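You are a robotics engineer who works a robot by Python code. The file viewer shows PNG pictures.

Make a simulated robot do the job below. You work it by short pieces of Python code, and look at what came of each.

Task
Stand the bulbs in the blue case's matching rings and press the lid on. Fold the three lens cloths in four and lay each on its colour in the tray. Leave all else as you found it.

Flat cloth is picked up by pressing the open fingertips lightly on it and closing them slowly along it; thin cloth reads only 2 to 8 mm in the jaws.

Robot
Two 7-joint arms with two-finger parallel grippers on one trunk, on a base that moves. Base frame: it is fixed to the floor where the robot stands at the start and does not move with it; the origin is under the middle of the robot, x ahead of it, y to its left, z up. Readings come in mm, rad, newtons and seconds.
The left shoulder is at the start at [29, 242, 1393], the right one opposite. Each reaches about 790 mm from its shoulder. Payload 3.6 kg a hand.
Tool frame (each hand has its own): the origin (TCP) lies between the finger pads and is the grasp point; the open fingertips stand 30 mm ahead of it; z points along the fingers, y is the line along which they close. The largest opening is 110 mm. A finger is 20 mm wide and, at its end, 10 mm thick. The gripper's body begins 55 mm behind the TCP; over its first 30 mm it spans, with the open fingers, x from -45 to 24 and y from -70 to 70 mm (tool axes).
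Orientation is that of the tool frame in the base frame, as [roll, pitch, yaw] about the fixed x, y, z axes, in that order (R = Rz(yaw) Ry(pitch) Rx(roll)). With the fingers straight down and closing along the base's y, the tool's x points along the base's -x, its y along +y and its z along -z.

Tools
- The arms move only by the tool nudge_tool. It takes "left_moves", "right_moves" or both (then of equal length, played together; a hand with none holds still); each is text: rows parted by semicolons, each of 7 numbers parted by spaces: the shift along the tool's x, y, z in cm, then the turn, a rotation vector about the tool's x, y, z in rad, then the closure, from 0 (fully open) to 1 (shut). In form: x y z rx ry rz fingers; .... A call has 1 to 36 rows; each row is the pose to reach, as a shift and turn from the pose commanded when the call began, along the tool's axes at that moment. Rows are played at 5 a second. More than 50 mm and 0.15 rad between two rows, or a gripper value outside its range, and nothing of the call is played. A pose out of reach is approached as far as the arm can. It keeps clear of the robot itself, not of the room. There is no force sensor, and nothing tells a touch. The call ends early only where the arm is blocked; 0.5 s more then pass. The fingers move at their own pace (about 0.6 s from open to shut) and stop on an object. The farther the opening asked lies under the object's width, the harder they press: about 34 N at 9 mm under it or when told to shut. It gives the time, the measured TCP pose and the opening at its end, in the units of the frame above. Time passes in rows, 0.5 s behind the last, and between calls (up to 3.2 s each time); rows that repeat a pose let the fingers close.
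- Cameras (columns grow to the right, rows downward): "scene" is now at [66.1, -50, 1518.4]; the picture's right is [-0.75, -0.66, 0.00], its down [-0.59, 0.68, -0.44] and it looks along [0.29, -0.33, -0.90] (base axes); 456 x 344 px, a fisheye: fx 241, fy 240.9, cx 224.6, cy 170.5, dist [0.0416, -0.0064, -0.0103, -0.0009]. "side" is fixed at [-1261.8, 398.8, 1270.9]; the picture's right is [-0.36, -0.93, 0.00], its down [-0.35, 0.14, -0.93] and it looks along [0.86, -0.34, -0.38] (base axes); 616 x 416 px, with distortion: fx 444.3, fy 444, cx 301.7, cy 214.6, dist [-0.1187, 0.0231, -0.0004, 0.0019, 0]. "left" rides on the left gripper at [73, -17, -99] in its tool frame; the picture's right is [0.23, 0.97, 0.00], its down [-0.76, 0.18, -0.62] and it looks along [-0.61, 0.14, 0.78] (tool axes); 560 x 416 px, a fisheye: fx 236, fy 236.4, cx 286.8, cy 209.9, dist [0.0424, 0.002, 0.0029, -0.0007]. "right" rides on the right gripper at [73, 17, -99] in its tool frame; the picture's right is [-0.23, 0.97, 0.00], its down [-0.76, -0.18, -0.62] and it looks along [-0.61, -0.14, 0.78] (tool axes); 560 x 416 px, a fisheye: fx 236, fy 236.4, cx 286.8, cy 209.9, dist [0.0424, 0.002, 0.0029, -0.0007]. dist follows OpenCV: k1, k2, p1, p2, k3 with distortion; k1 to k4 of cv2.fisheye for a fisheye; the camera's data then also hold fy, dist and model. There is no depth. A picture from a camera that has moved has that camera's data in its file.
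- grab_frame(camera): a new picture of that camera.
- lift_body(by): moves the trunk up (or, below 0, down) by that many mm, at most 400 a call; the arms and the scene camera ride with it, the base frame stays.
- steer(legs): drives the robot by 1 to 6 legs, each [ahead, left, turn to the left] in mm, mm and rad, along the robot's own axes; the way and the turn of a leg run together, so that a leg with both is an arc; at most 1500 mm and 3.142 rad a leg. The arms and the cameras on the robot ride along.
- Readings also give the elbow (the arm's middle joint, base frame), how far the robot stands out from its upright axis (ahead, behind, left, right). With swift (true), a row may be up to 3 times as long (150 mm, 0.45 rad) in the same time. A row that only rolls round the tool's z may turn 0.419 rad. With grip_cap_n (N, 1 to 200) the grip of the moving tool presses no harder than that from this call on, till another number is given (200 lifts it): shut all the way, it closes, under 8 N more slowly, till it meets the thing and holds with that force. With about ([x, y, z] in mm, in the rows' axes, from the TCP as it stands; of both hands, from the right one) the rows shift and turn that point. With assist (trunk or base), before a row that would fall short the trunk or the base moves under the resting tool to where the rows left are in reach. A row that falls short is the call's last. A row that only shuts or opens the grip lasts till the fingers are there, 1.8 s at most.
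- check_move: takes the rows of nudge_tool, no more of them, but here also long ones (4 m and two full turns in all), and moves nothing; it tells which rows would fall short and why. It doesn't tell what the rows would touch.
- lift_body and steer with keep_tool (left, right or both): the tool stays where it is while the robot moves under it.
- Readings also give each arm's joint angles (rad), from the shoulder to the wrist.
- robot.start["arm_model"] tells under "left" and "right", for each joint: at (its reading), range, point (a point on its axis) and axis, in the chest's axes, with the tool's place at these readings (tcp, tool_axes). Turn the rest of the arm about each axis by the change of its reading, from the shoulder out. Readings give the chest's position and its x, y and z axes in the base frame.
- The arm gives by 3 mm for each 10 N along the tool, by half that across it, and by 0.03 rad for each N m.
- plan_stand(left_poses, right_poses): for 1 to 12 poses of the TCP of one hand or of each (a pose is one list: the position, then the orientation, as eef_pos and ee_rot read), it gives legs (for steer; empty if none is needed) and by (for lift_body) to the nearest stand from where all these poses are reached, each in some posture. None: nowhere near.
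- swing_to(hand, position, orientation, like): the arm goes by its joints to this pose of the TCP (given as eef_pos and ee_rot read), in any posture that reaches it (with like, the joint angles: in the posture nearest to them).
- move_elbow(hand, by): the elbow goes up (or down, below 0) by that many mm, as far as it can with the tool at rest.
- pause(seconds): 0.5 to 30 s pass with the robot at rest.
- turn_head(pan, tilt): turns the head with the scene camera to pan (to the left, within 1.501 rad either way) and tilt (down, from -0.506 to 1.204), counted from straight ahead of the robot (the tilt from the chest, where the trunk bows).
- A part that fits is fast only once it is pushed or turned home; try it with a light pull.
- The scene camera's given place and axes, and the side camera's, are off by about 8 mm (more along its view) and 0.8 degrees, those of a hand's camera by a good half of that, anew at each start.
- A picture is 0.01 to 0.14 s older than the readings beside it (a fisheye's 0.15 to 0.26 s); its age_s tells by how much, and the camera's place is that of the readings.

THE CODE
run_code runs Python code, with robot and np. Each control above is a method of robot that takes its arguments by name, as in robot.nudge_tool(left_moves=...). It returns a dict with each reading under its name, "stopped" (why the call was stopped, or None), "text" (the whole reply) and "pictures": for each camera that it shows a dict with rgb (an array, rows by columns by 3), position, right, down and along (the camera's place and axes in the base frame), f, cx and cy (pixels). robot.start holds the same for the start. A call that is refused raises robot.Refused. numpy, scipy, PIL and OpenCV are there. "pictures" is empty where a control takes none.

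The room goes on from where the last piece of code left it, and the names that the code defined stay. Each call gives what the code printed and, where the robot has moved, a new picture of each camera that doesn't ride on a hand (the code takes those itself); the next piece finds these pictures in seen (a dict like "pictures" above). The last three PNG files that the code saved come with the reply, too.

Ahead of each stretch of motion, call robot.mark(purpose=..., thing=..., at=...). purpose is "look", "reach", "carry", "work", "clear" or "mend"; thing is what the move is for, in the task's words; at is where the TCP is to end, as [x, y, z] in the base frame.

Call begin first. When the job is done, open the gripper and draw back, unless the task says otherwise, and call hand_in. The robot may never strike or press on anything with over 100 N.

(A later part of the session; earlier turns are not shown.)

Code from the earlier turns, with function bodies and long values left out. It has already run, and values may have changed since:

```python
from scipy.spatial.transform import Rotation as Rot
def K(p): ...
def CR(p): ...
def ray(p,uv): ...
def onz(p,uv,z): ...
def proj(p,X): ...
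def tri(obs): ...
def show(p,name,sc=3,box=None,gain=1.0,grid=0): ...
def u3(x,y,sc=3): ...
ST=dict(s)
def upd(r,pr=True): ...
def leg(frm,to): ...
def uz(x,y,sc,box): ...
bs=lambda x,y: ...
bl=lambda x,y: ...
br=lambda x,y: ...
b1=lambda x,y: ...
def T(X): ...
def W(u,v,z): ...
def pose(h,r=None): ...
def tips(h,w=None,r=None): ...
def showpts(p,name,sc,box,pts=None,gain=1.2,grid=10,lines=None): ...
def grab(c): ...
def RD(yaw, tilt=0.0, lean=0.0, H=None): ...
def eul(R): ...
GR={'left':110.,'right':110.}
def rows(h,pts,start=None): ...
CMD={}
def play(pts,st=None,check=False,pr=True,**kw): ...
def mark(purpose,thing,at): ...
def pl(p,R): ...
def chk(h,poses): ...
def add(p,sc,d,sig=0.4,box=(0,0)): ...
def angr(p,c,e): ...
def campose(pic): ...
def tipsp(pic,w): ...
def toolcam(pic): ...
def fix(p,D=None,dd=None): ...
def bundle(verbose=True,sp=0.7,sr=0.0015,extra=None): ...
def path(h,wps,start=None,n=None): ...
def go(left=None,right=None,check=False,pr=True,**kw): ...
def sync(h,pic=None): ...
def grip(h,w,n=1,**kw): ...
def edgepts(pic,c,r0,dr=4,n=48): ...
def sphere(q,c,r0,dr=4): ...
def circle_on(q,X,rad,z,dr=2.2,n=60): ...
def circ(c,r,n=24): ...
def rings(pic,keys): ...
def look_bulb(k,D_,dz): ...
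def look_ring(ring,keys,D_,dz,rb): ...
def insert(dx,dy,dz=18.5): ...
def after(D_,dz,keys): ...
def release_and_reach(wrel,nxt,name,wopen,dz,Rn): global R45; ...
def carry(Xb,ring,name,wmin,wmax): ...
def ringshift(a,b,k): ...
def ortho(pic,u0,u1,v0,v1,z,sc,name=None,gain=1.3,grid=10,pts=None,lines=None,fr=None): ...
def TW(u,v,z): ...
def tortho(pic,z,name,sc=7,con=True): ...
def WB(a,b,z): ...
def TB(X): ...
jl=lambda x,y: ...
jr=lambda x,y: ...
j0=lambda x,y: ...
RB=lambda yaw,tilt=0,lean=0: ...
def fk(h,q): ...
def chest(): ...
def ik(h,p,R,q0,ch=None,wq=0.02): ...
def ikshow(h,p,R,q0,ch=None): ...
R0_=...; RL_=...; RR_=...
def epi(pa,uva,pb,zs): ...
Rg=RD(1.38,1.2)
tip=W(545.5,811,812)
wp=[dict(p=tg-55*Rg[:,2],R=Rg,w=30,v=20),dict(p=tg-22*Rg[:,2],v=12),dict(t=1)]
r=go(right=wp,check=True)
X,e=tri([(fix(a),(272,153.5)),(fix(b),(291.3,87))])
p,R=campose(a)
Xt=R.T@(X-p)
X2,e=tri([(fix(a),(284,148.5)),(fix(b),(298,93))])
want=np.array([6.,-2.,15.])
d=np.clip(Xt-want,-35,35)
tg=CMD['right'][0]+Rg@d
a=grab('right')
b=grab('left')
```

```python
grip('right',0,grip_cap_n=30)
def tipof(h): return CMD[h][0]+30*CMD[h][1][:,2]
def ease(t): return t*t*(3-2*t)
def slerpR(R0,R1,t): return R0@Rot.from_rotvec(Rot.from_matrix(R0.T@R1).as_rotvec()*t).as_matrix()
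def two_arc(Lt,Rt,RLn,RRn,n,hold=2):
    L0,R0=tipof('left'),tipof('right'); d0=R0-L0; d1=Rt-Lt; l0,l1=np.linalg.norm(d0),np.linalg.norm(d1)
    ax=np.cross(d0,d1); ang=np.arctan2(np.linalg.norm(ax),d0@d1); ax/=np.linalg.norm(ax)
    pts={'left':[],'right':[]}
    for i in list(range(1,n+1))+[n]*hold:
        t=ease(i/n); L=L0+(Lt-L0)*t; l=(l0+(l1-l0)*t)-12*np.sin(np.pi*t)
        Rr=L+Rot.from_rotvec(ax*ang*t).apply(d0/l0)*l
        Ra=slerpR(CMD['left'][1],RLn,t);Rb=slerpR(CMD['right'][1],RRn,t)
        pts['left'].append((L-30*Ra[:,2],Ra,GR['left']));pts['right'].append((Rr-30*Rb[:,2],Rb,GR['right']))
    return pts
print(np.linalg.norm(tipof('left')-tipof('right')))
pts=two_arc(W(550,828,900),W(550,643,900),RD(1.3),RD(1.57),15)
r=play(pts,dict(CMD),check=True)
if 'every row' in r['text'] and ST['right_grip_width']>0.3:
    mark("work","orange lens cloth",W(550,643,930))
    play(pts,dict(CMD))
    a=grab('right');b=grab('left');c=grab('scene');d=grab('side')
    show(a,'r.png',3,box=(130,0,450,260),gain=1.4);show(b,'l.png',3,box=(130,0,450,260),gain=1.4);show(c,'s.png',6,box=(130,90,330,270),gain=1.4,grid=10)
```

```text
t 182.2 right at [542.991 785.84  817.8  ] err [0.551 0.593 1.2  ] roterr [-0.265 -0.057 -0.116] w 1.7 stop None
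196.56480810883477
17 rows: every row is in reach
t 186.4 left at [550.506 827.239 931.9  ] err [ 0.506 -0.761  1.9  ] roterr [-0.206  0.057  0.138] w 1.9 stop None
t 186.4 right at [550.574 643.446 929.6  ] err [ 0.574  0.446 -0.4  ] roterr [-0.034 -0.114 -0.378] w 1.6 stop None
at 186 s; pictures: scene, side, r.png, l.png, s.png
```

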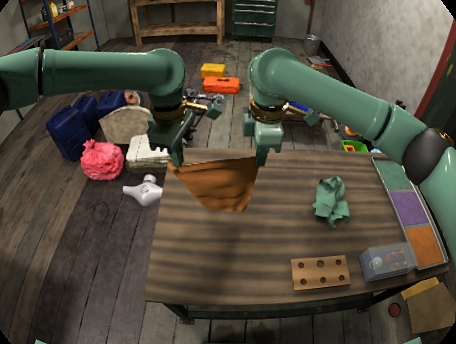

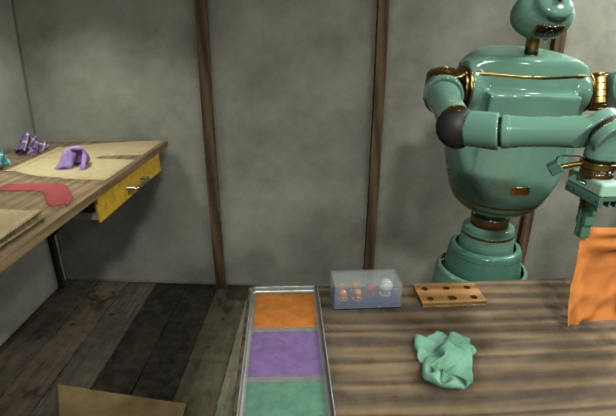

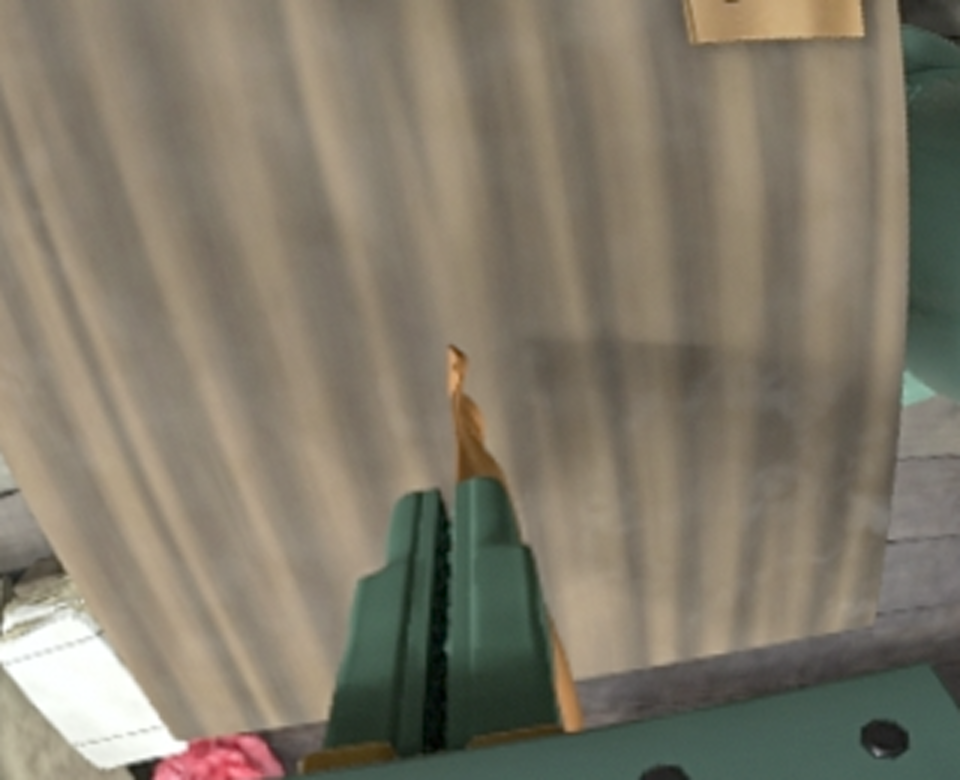

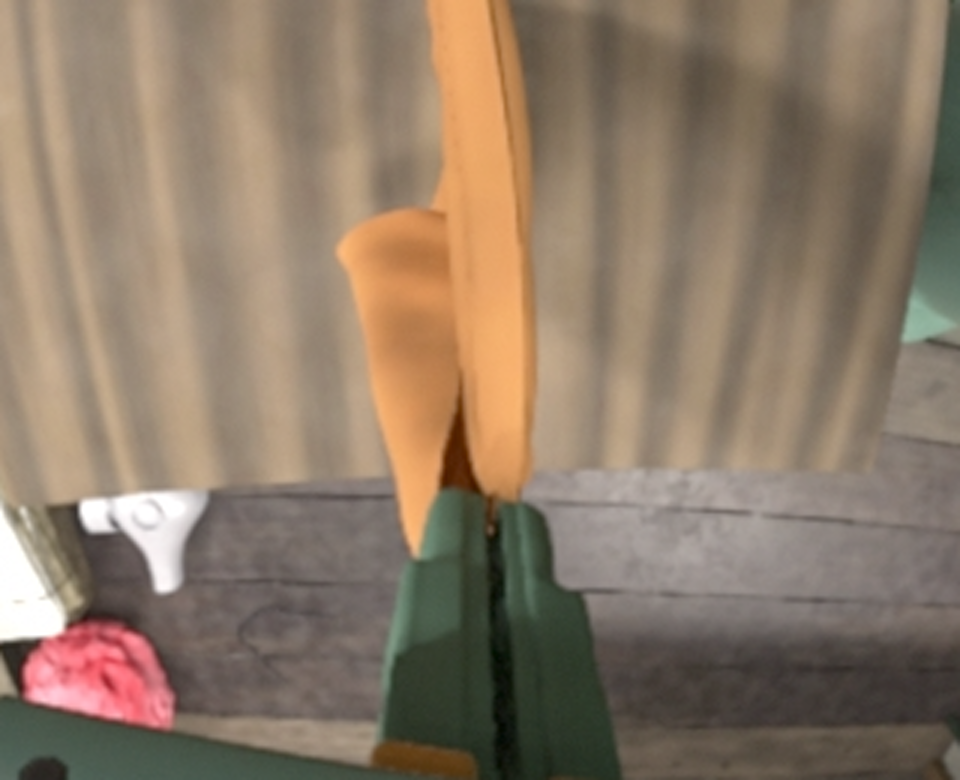

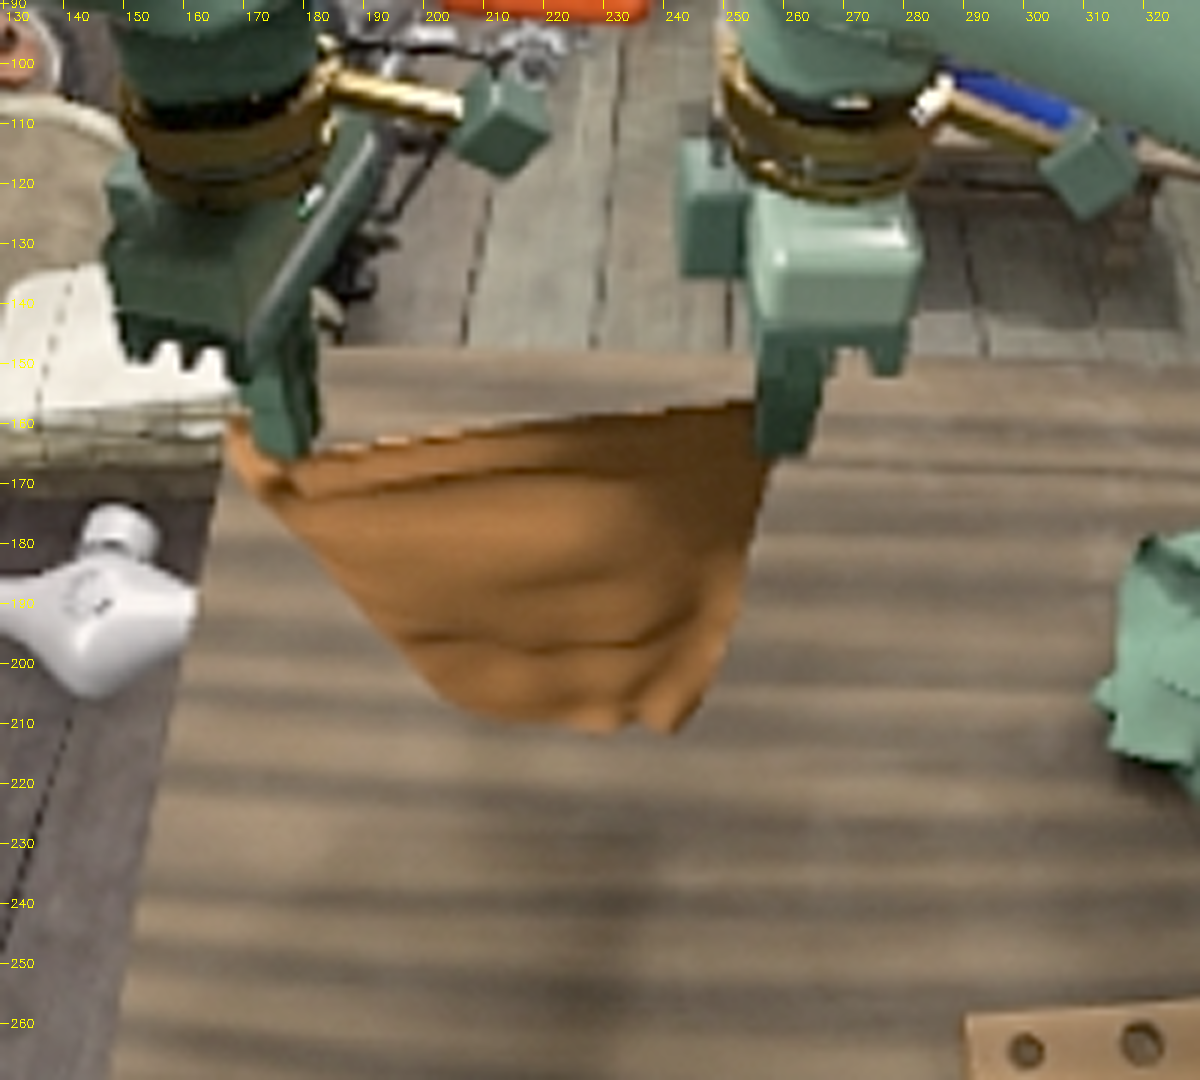

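```python
print(ST['left_joint angles'],ST['right_joint angles'],T(ST['left_elbow']),T(ST['right_elbow']))
for yaw,tilt in [(1.3,-0.6),(1.3,-1.0),(1.57,-1.0),(1.57,-1.3),(2.0,-1.0)]:
    R=RD(yaw,tilt); ikshow('left',W(550,828,900)-30*R[:,2],R,ST['left_joint angles'])
show(b,'l.png',8,box=(225,30,345,200),gain=1.0,grid=10); show(c,'s.png',14,box=(160,145,265,220),gain=1.4,grid=10)
```

```text
[2.023, 0.337, -2.073, 1.457, 2.304, -1.431, 2.702] [1.557, 0.319, -1.361, 1.4, 2.065, -2.072, 0.173] [ 378.052 1039.007 1217.   ] [ 385.016  404.079 1096.2  ]
left [554.531 844.322 924.76 ] [ 1.75  0.61 -1.79  1.35  2.58 -1.33  2.22] 0.0 0.0 elbow [ 356. 1117. 1141.]
left [556.753 852.324 916.209] [ 1.47  0.64 -1.51  1.16  2.86 -1.49  1.98] 0.0 0.0 elbow [ 342. 1125. 1076.]
left [550.02  853.244 916.209] [ 1.5   0.8  -1.59  1.46  2.7  -1.03  2.03] 0.0 0.0 elbow [ 314. 1166. 1087.]
left [550.023 856.907 908.025] [ 1.15  0.76 -1.21  1.32  2.86 -1.2   1.86] 0.0 0.0 elbow [ 292. 1158. 1019.]
left [539.495 850.954 916.209] [ 1.65  0.93 -1.86  1.83  2.12 -0.34  2.51] 0.0 0.0 elbow [ 290. 1197. 1119.]
at 186 s; pictures: l.png, s.png
```

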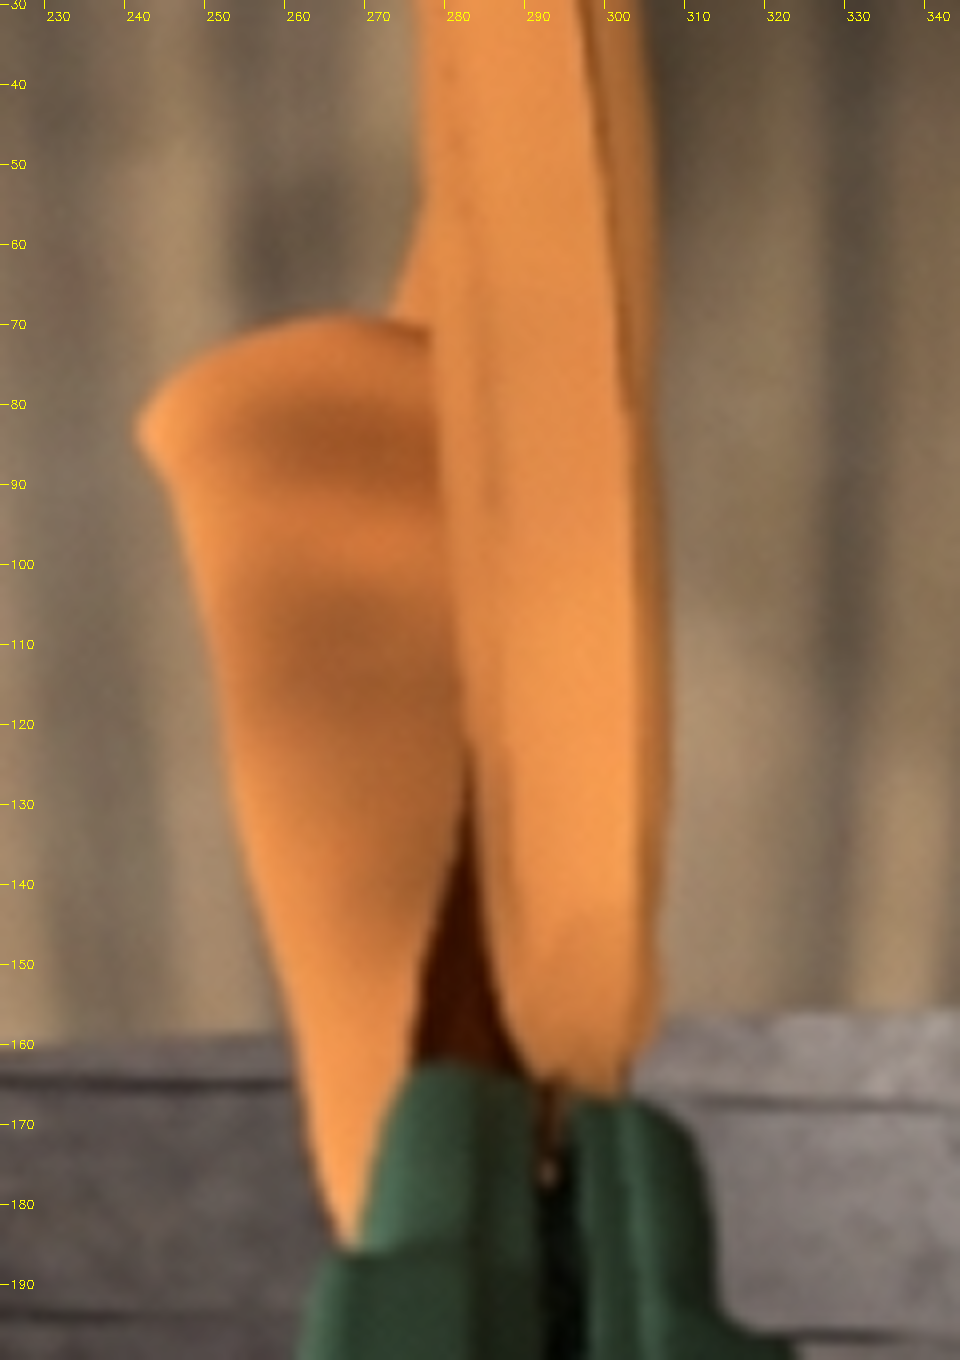

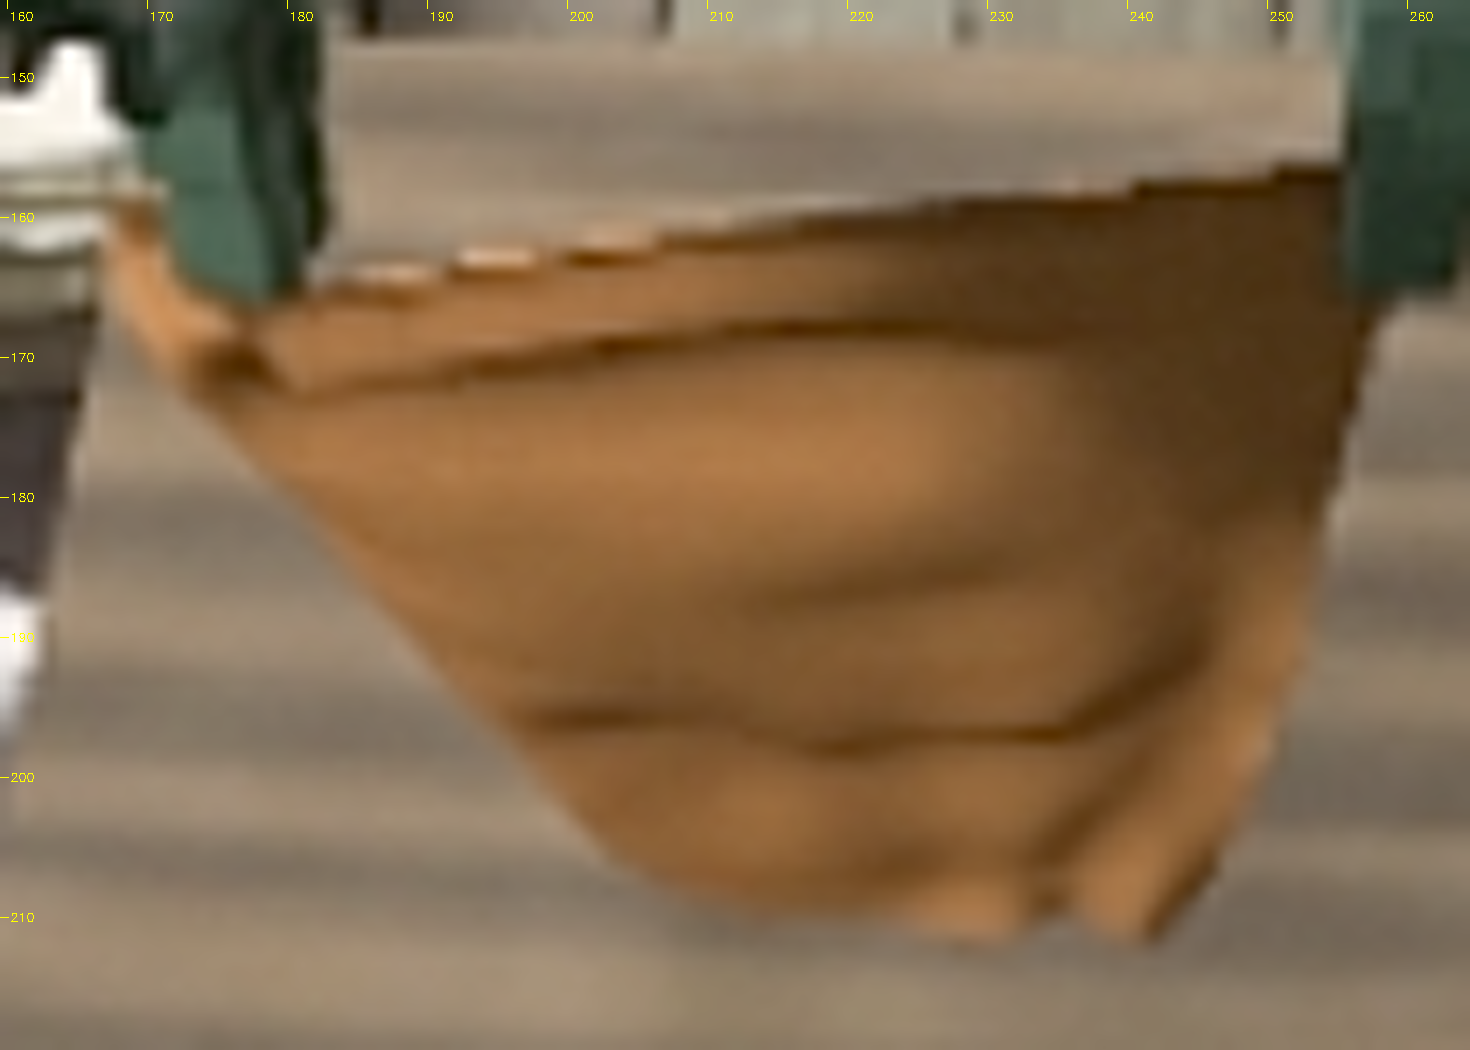

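```python
def two_lin(keys,hold=1,sm=1.6):
    """keys: list of (Ltip,RL,Rtip,RR,rows)"""
    wl=[];wr=[]
    K_=[(tipof('left'),CMD['left'][1],tipof('right'),CMD['right'][1])]+[k[:4] for k in keys]
    Tm=np.r_[0,np.cumsum([k[4] for k in keys])].astype(float)
    Y=np.array([np.r_[k[0],Rot.from_matrix(K_[0][1].T@k[1]).as_rotvec(),k[2],Rot.from_matrix(K_[0][3].T@k[3]).as_rotvec()] for k in K_])
    tot=Tm[-1]+sm; N=int(np.ceil(tot)); pts={'left':[],'right':[]}
    for i in list(range(1,N+1))+[N]*hold:
        t=i*tot/N; ts=np.linspace(t-sm,t,21); y=np.array([np.interp(ts,Tm,Y[:,j]).mean() for j in range(12)])
        if i==N: y=Y[-1]
        Ra=K_[0][1]@Rot.from_rotvec(y[3:6]).as_matrix();Rb=K_[0][3]@Rot.from_rotvec(y[9:12]).as_matrix()
        pts['left'].append((y[:3]-30*Ra[:,2],Ra,GR['left']));pts['right'].append((y[6:9]-30*Rb[:,2],Rb,GR['right']))
    return pts
pts=two_lin([(W(560,828,885),RD(1.8,-1.0),W(560,642,885),RD(1.57,0.3),9)],hold=2)
r=play(pts,dict(CMD),check=True)
if 'every row' in r['text']:
    mark("work","orange lens cloth",pts['left'][-1][0])
    play(pts,dict(CMD))
    a=grab('right');b=grab('left');c=grab('scene');d=grab('side')
    show(a,'r.png',3,box=(130,0,450,260),gain=1.4);show(b,'l.png',3,box=(130,0,450,260),gain=1.4);show(c,'s.png',7,box=(130,110,300,250),gain=1.4,grid=10)
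```

```text
13 rows: every row is in reach
t 190.6 left at [553.994 851.543 903.7  ] err [-0.271 -1.041  2.491] roterr [ 0.073  0.    -0.142] w 1.9 stop None
t 190.6 right at [561.946 632.939 914.7  ] err [ 1.953 -0.196  1.04 ] roterr [-0.182 -0.115  0.077] w 1.6 stop None
at 191 s; pictures: scene, side, r.png, l.png, s.png
```

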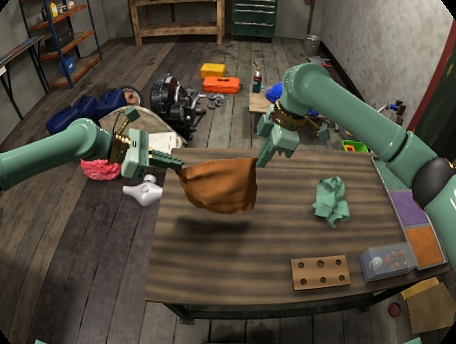

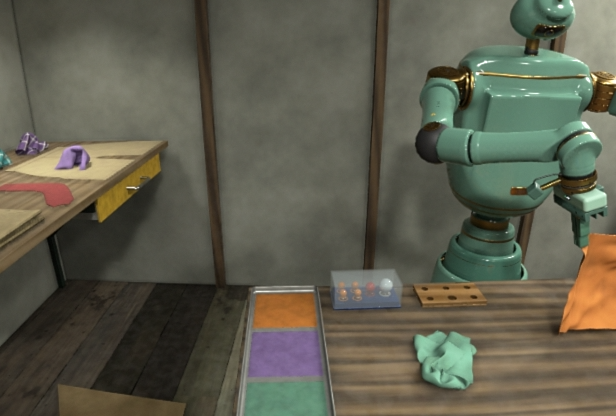

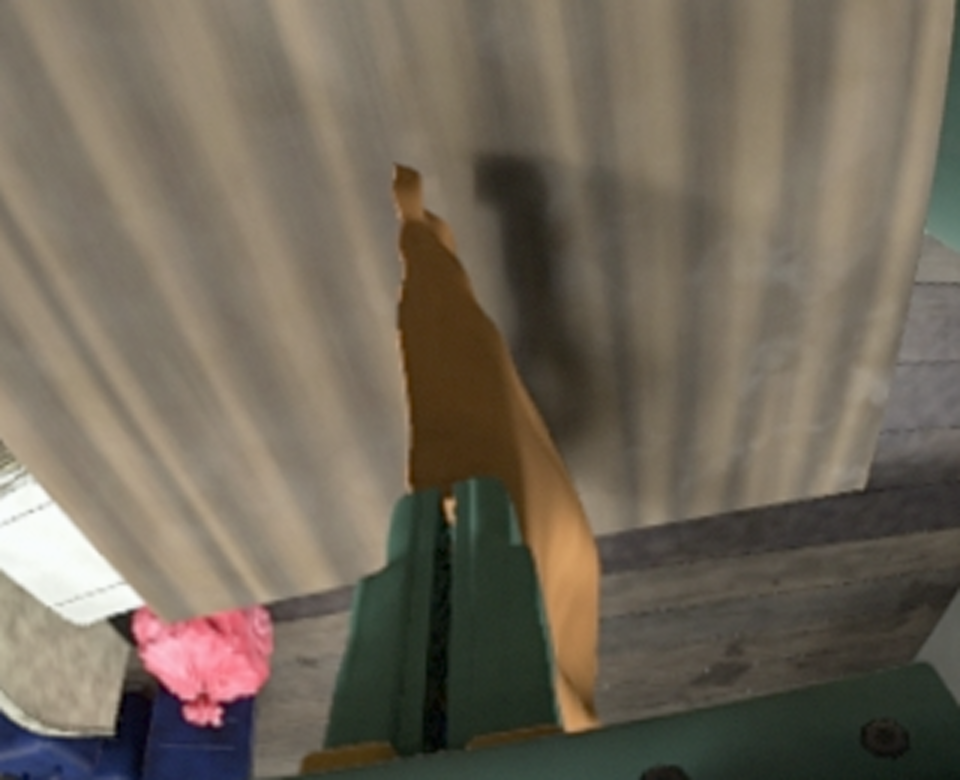

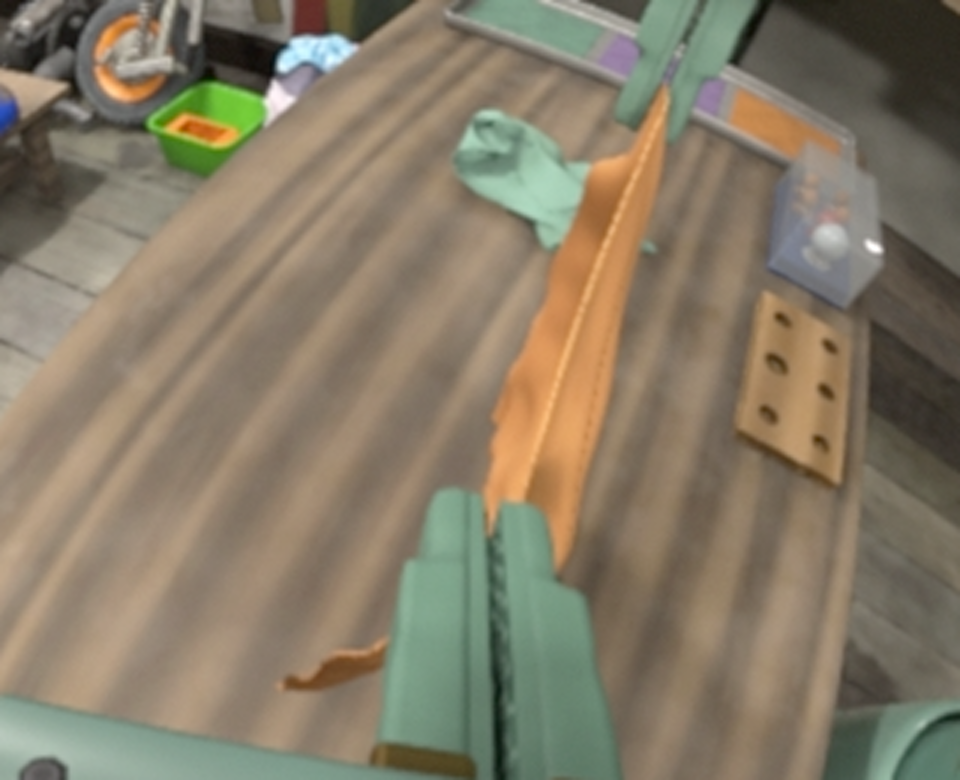

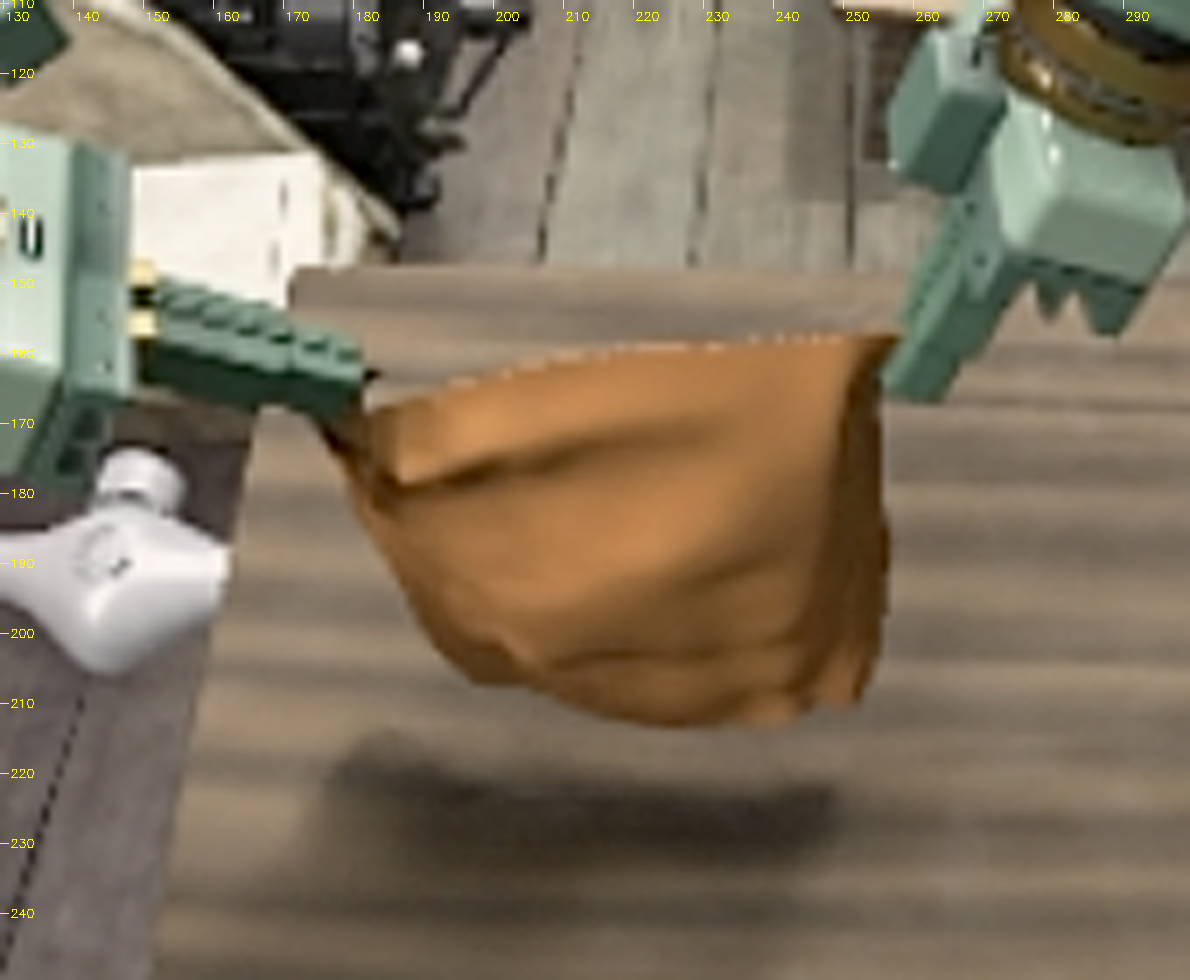

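```python
RLa,RRa=CMD['left'][1],CMD['right'][1]
def both(u,z,vl=830,vr=641): return (W(u,vl,z),RLa,W(u,vr,z),RRa)
pts=two_lin([both(588,868)+(2,),both(575,845)+(1.5,),both(480,765)+(5.5,),both(400,705)+(5,)],hold=1)
r=play(pts,dict(CMD),check=True)
if 'every row' in r['text']:
    mark("work","orange lens cloth",pts['left'][-1][0])
    play(pts,dict(CMD))
    a=grab('right');b=grab('left');c=grab('scene')
    show(a,'r.png',2,gain=1.3);show(b,'l.png',2,gain=1.3);ortho(c,330,660,580,910,646,3.2,'a.png',grid=20)
```

```text
17 rows: every row is in reach
t 196.4 left at [395.457 853.589 723.1  ] err [ 1.192 -0.994  1.891] roterr [ 0.091  0.    -0.08 ] w 1.9 stop None
t 196.4 right at [400.074 631.428 735.9  ] err [ 0.081 -0.707  2.24 ] roterr [-0.067 -0.115  0.077] w 1.6 stop None
at 196 s; pictures: scene, side, r.png, l.png, a.png
```

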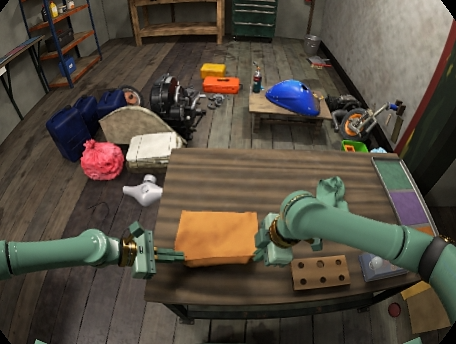

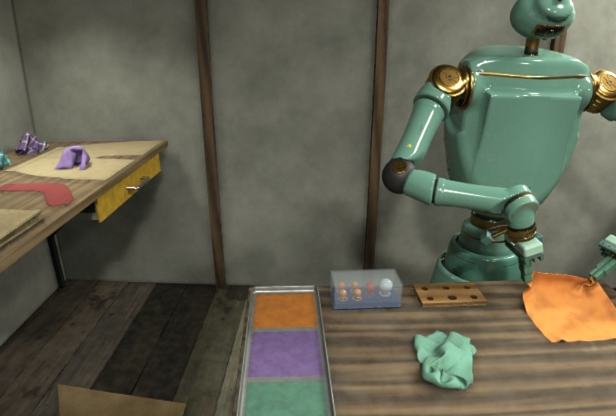

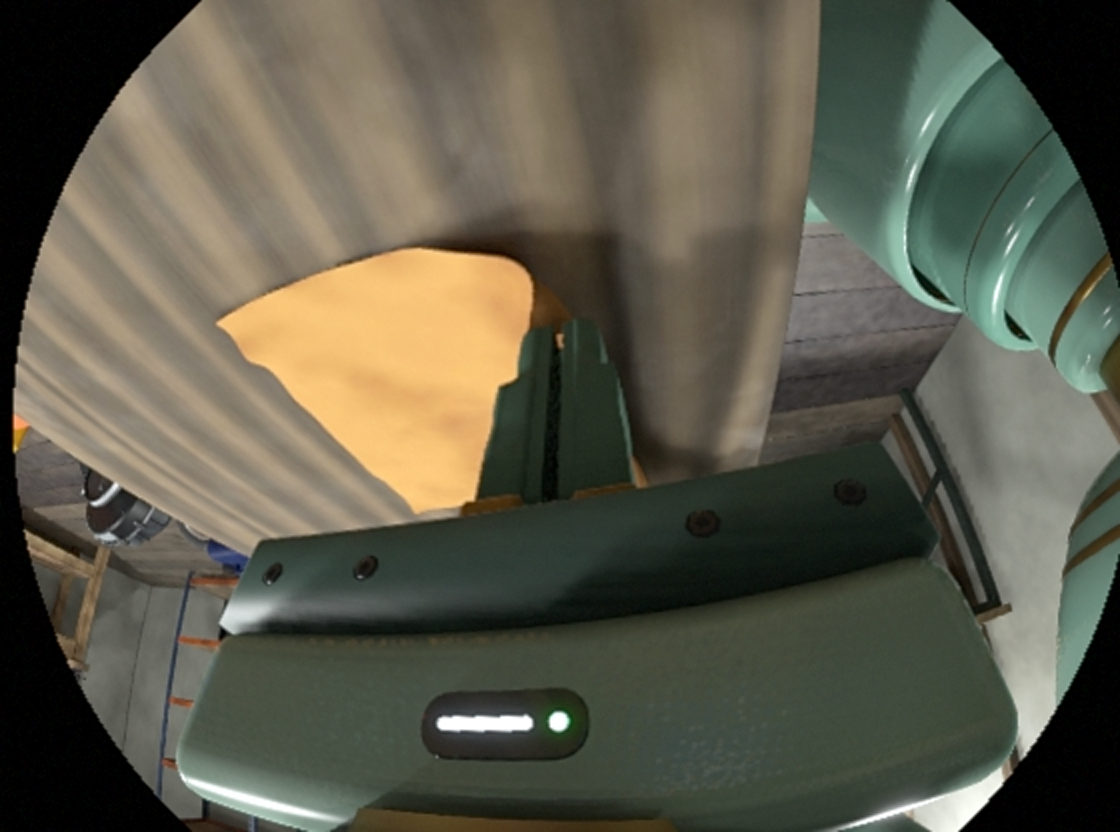

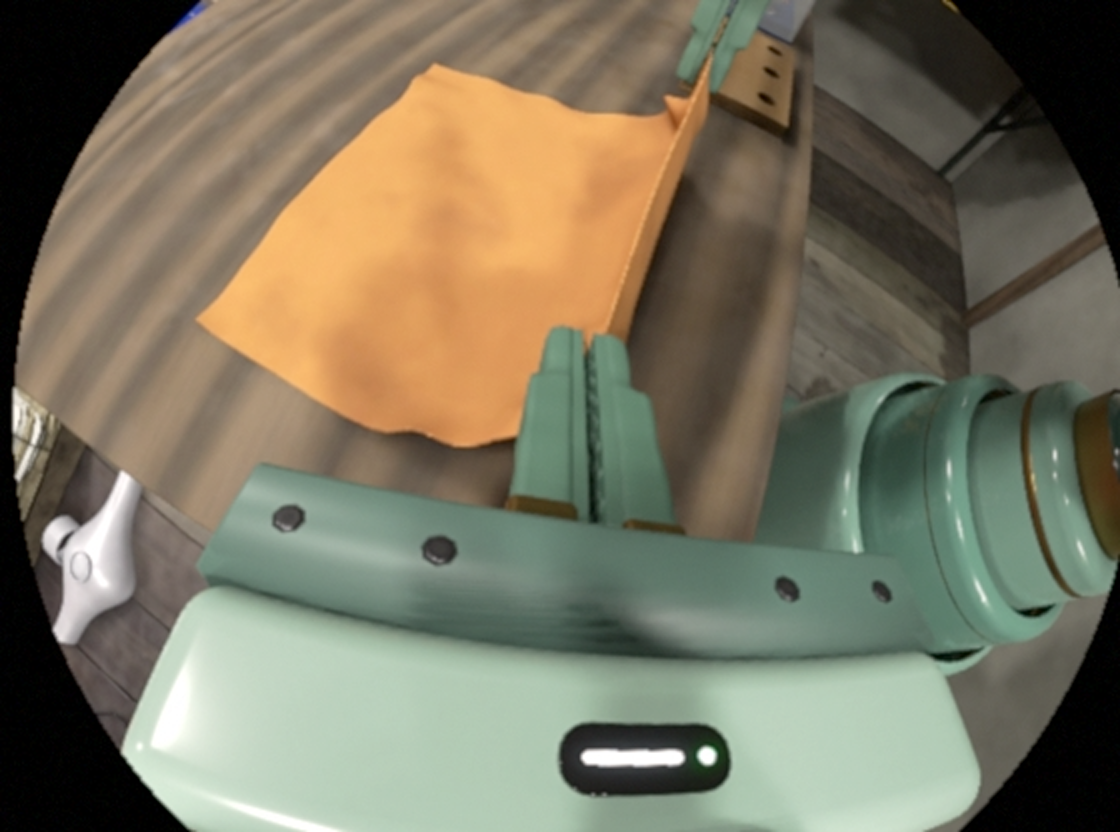

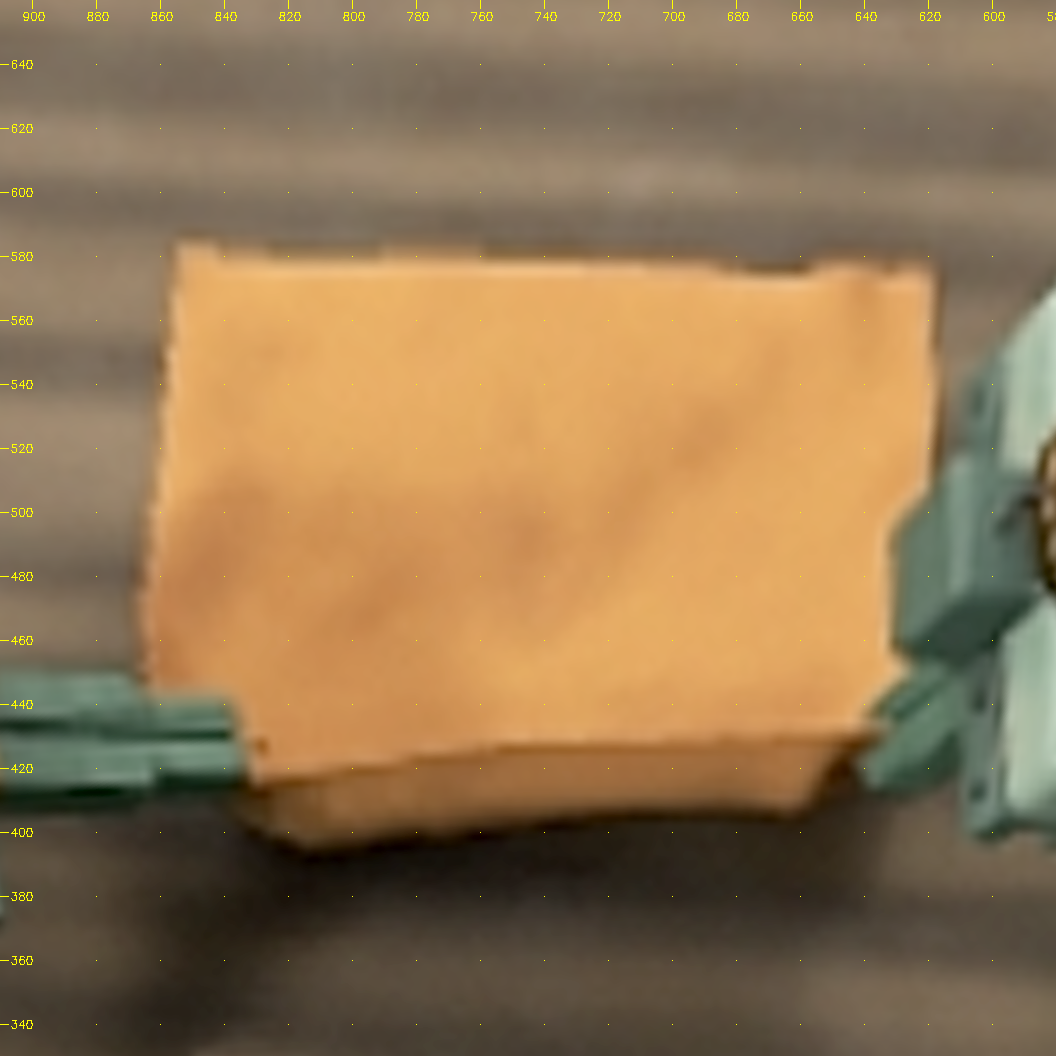

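```python
def k(u,z,vl,vr,n,du=3,dz=4): return (W(u+du,vl,z+dz),RLa,W(u,vr,z),RRa,n)
pts=two_lin([k(425,728,828,636,2.5),k(468,742,824,629,2.5),k(520,715,822,625,3),k(549,680,821,623,3),k(562,657,821,623,3)],hold=1)
r=play(pts,dict(CMD),check=True)
if 'every row' in r['text']:
    mark("work","orange lens cloth",pts['left'][-1][0])
    play(pts,dict(CMD))
    a=grab('right');b=grab('left');c=grab('scene')
    show(a,'r.png',3.5,box=(150,60,500,300),gain=1.2);show(b,'l.png',3.5,box=(170,0,520,280),gain=1.2);ortho(c,400,660,580,910,648,3.2,'a.png',grid=20,gain=1)
```

```text
17 rows: every row is in reach
t 200.0 left at [559.383 842.177 680.2  ] err [ 0.119 -3.407  2.991] roterr [ 0.016  0.344 -0.141] w 1.9 stop None
t 200.0 right at [563.582 615.016 687.4  ] err [1.589 0.882 1.74 ] roterr [-0.216 -0.229 -0.033] w 1.6 stop None
at 200 s; pictures: scene, side, r.png, l.png, a.png
```

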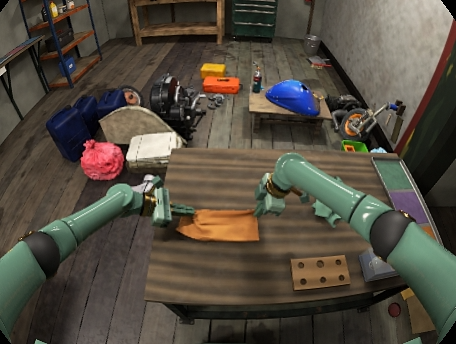

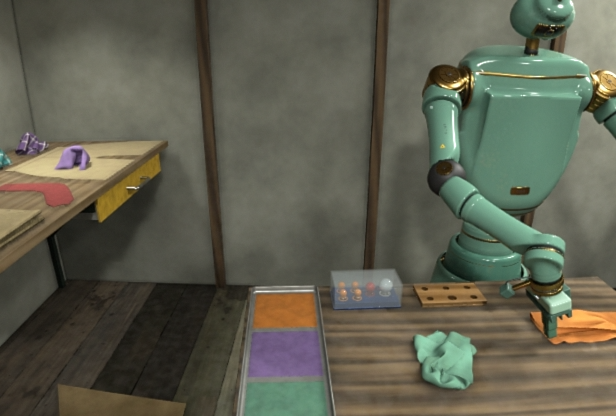

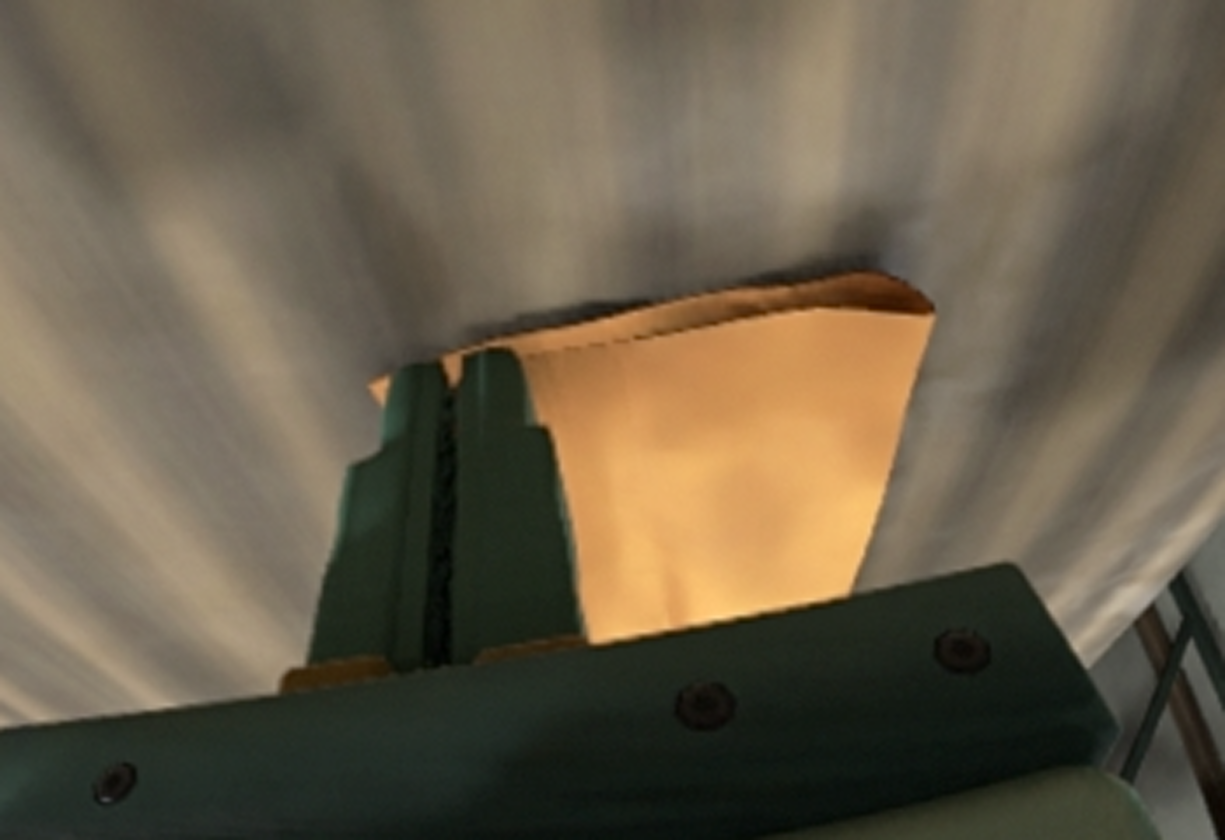

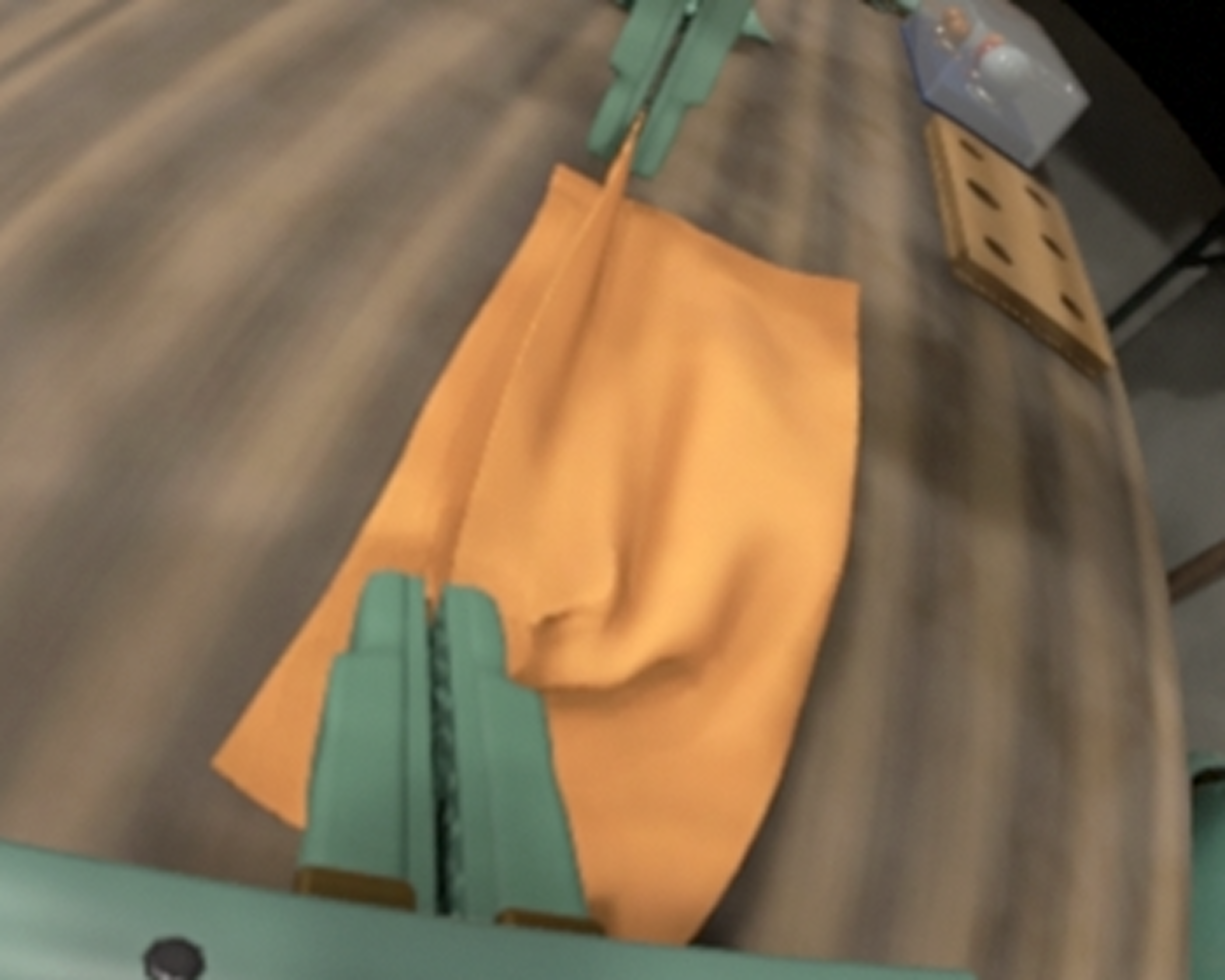

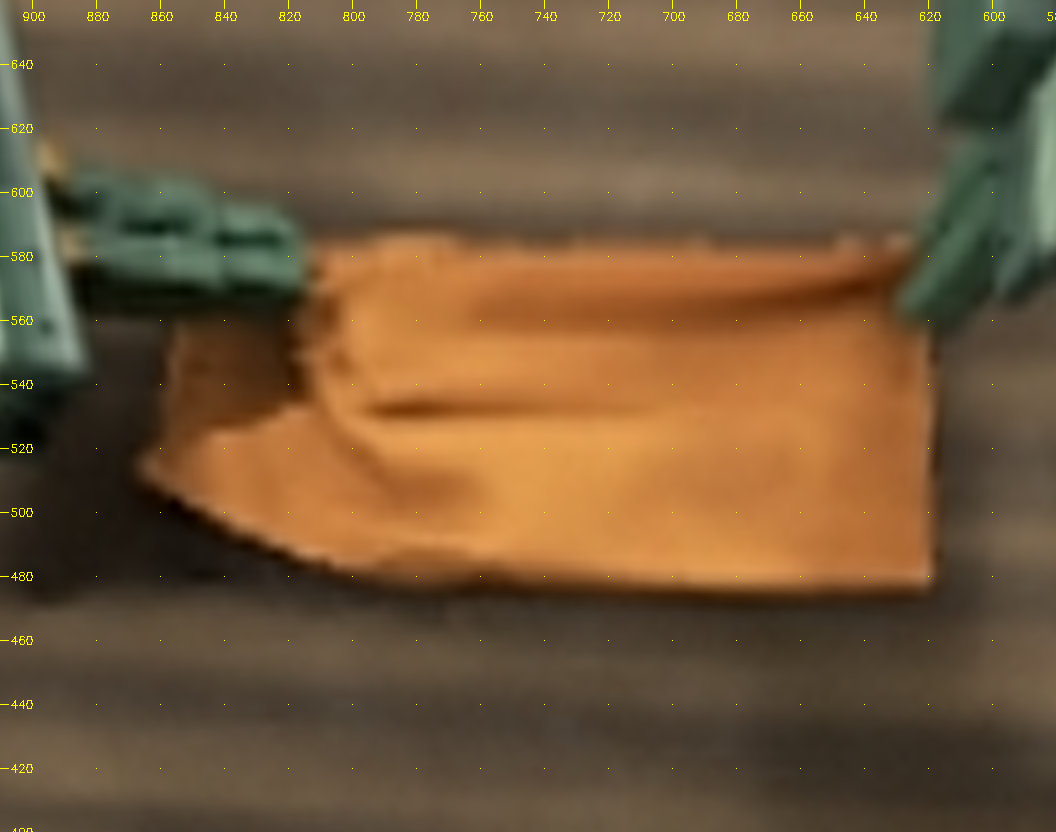

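```python
mark("clear","orange lens cloth",W(550,850,760))
grip('left',24)
p=CMD['left'][0]
go(left=[dict(p=p+W(0,15,25),v=14),dict(p=W(548,845,752),R=RD(1.2,-0.15),v=25,w=34),dict(t=1)])
b=grab('left');c=grab('scene')
show(b,'l.png',3.5,box=(150,0,500,280),gain=1.1);ortho(c,400,660,580,910,648,3.2,'a.png',grid=20,gain=1);ortho(b,450,620,720,890,650,6,'b.png',grid=10,gain=1)
```

```text
t 200.8 left at [559.528 844.865 677.7  ] err [ 0.264 -0.719  0.491] roterr [-0.014  0.    -0.049] w 23.8 stop None
t 203.8 left at [547.161 845.533 754.4  ] err [-0.839  0.533  2.4  ] roterr [ 0.137 -0.057  0.08 ] w 33.9 stop None
at 204 s; pictures: scene, side, l.png, a.png, b.png
```

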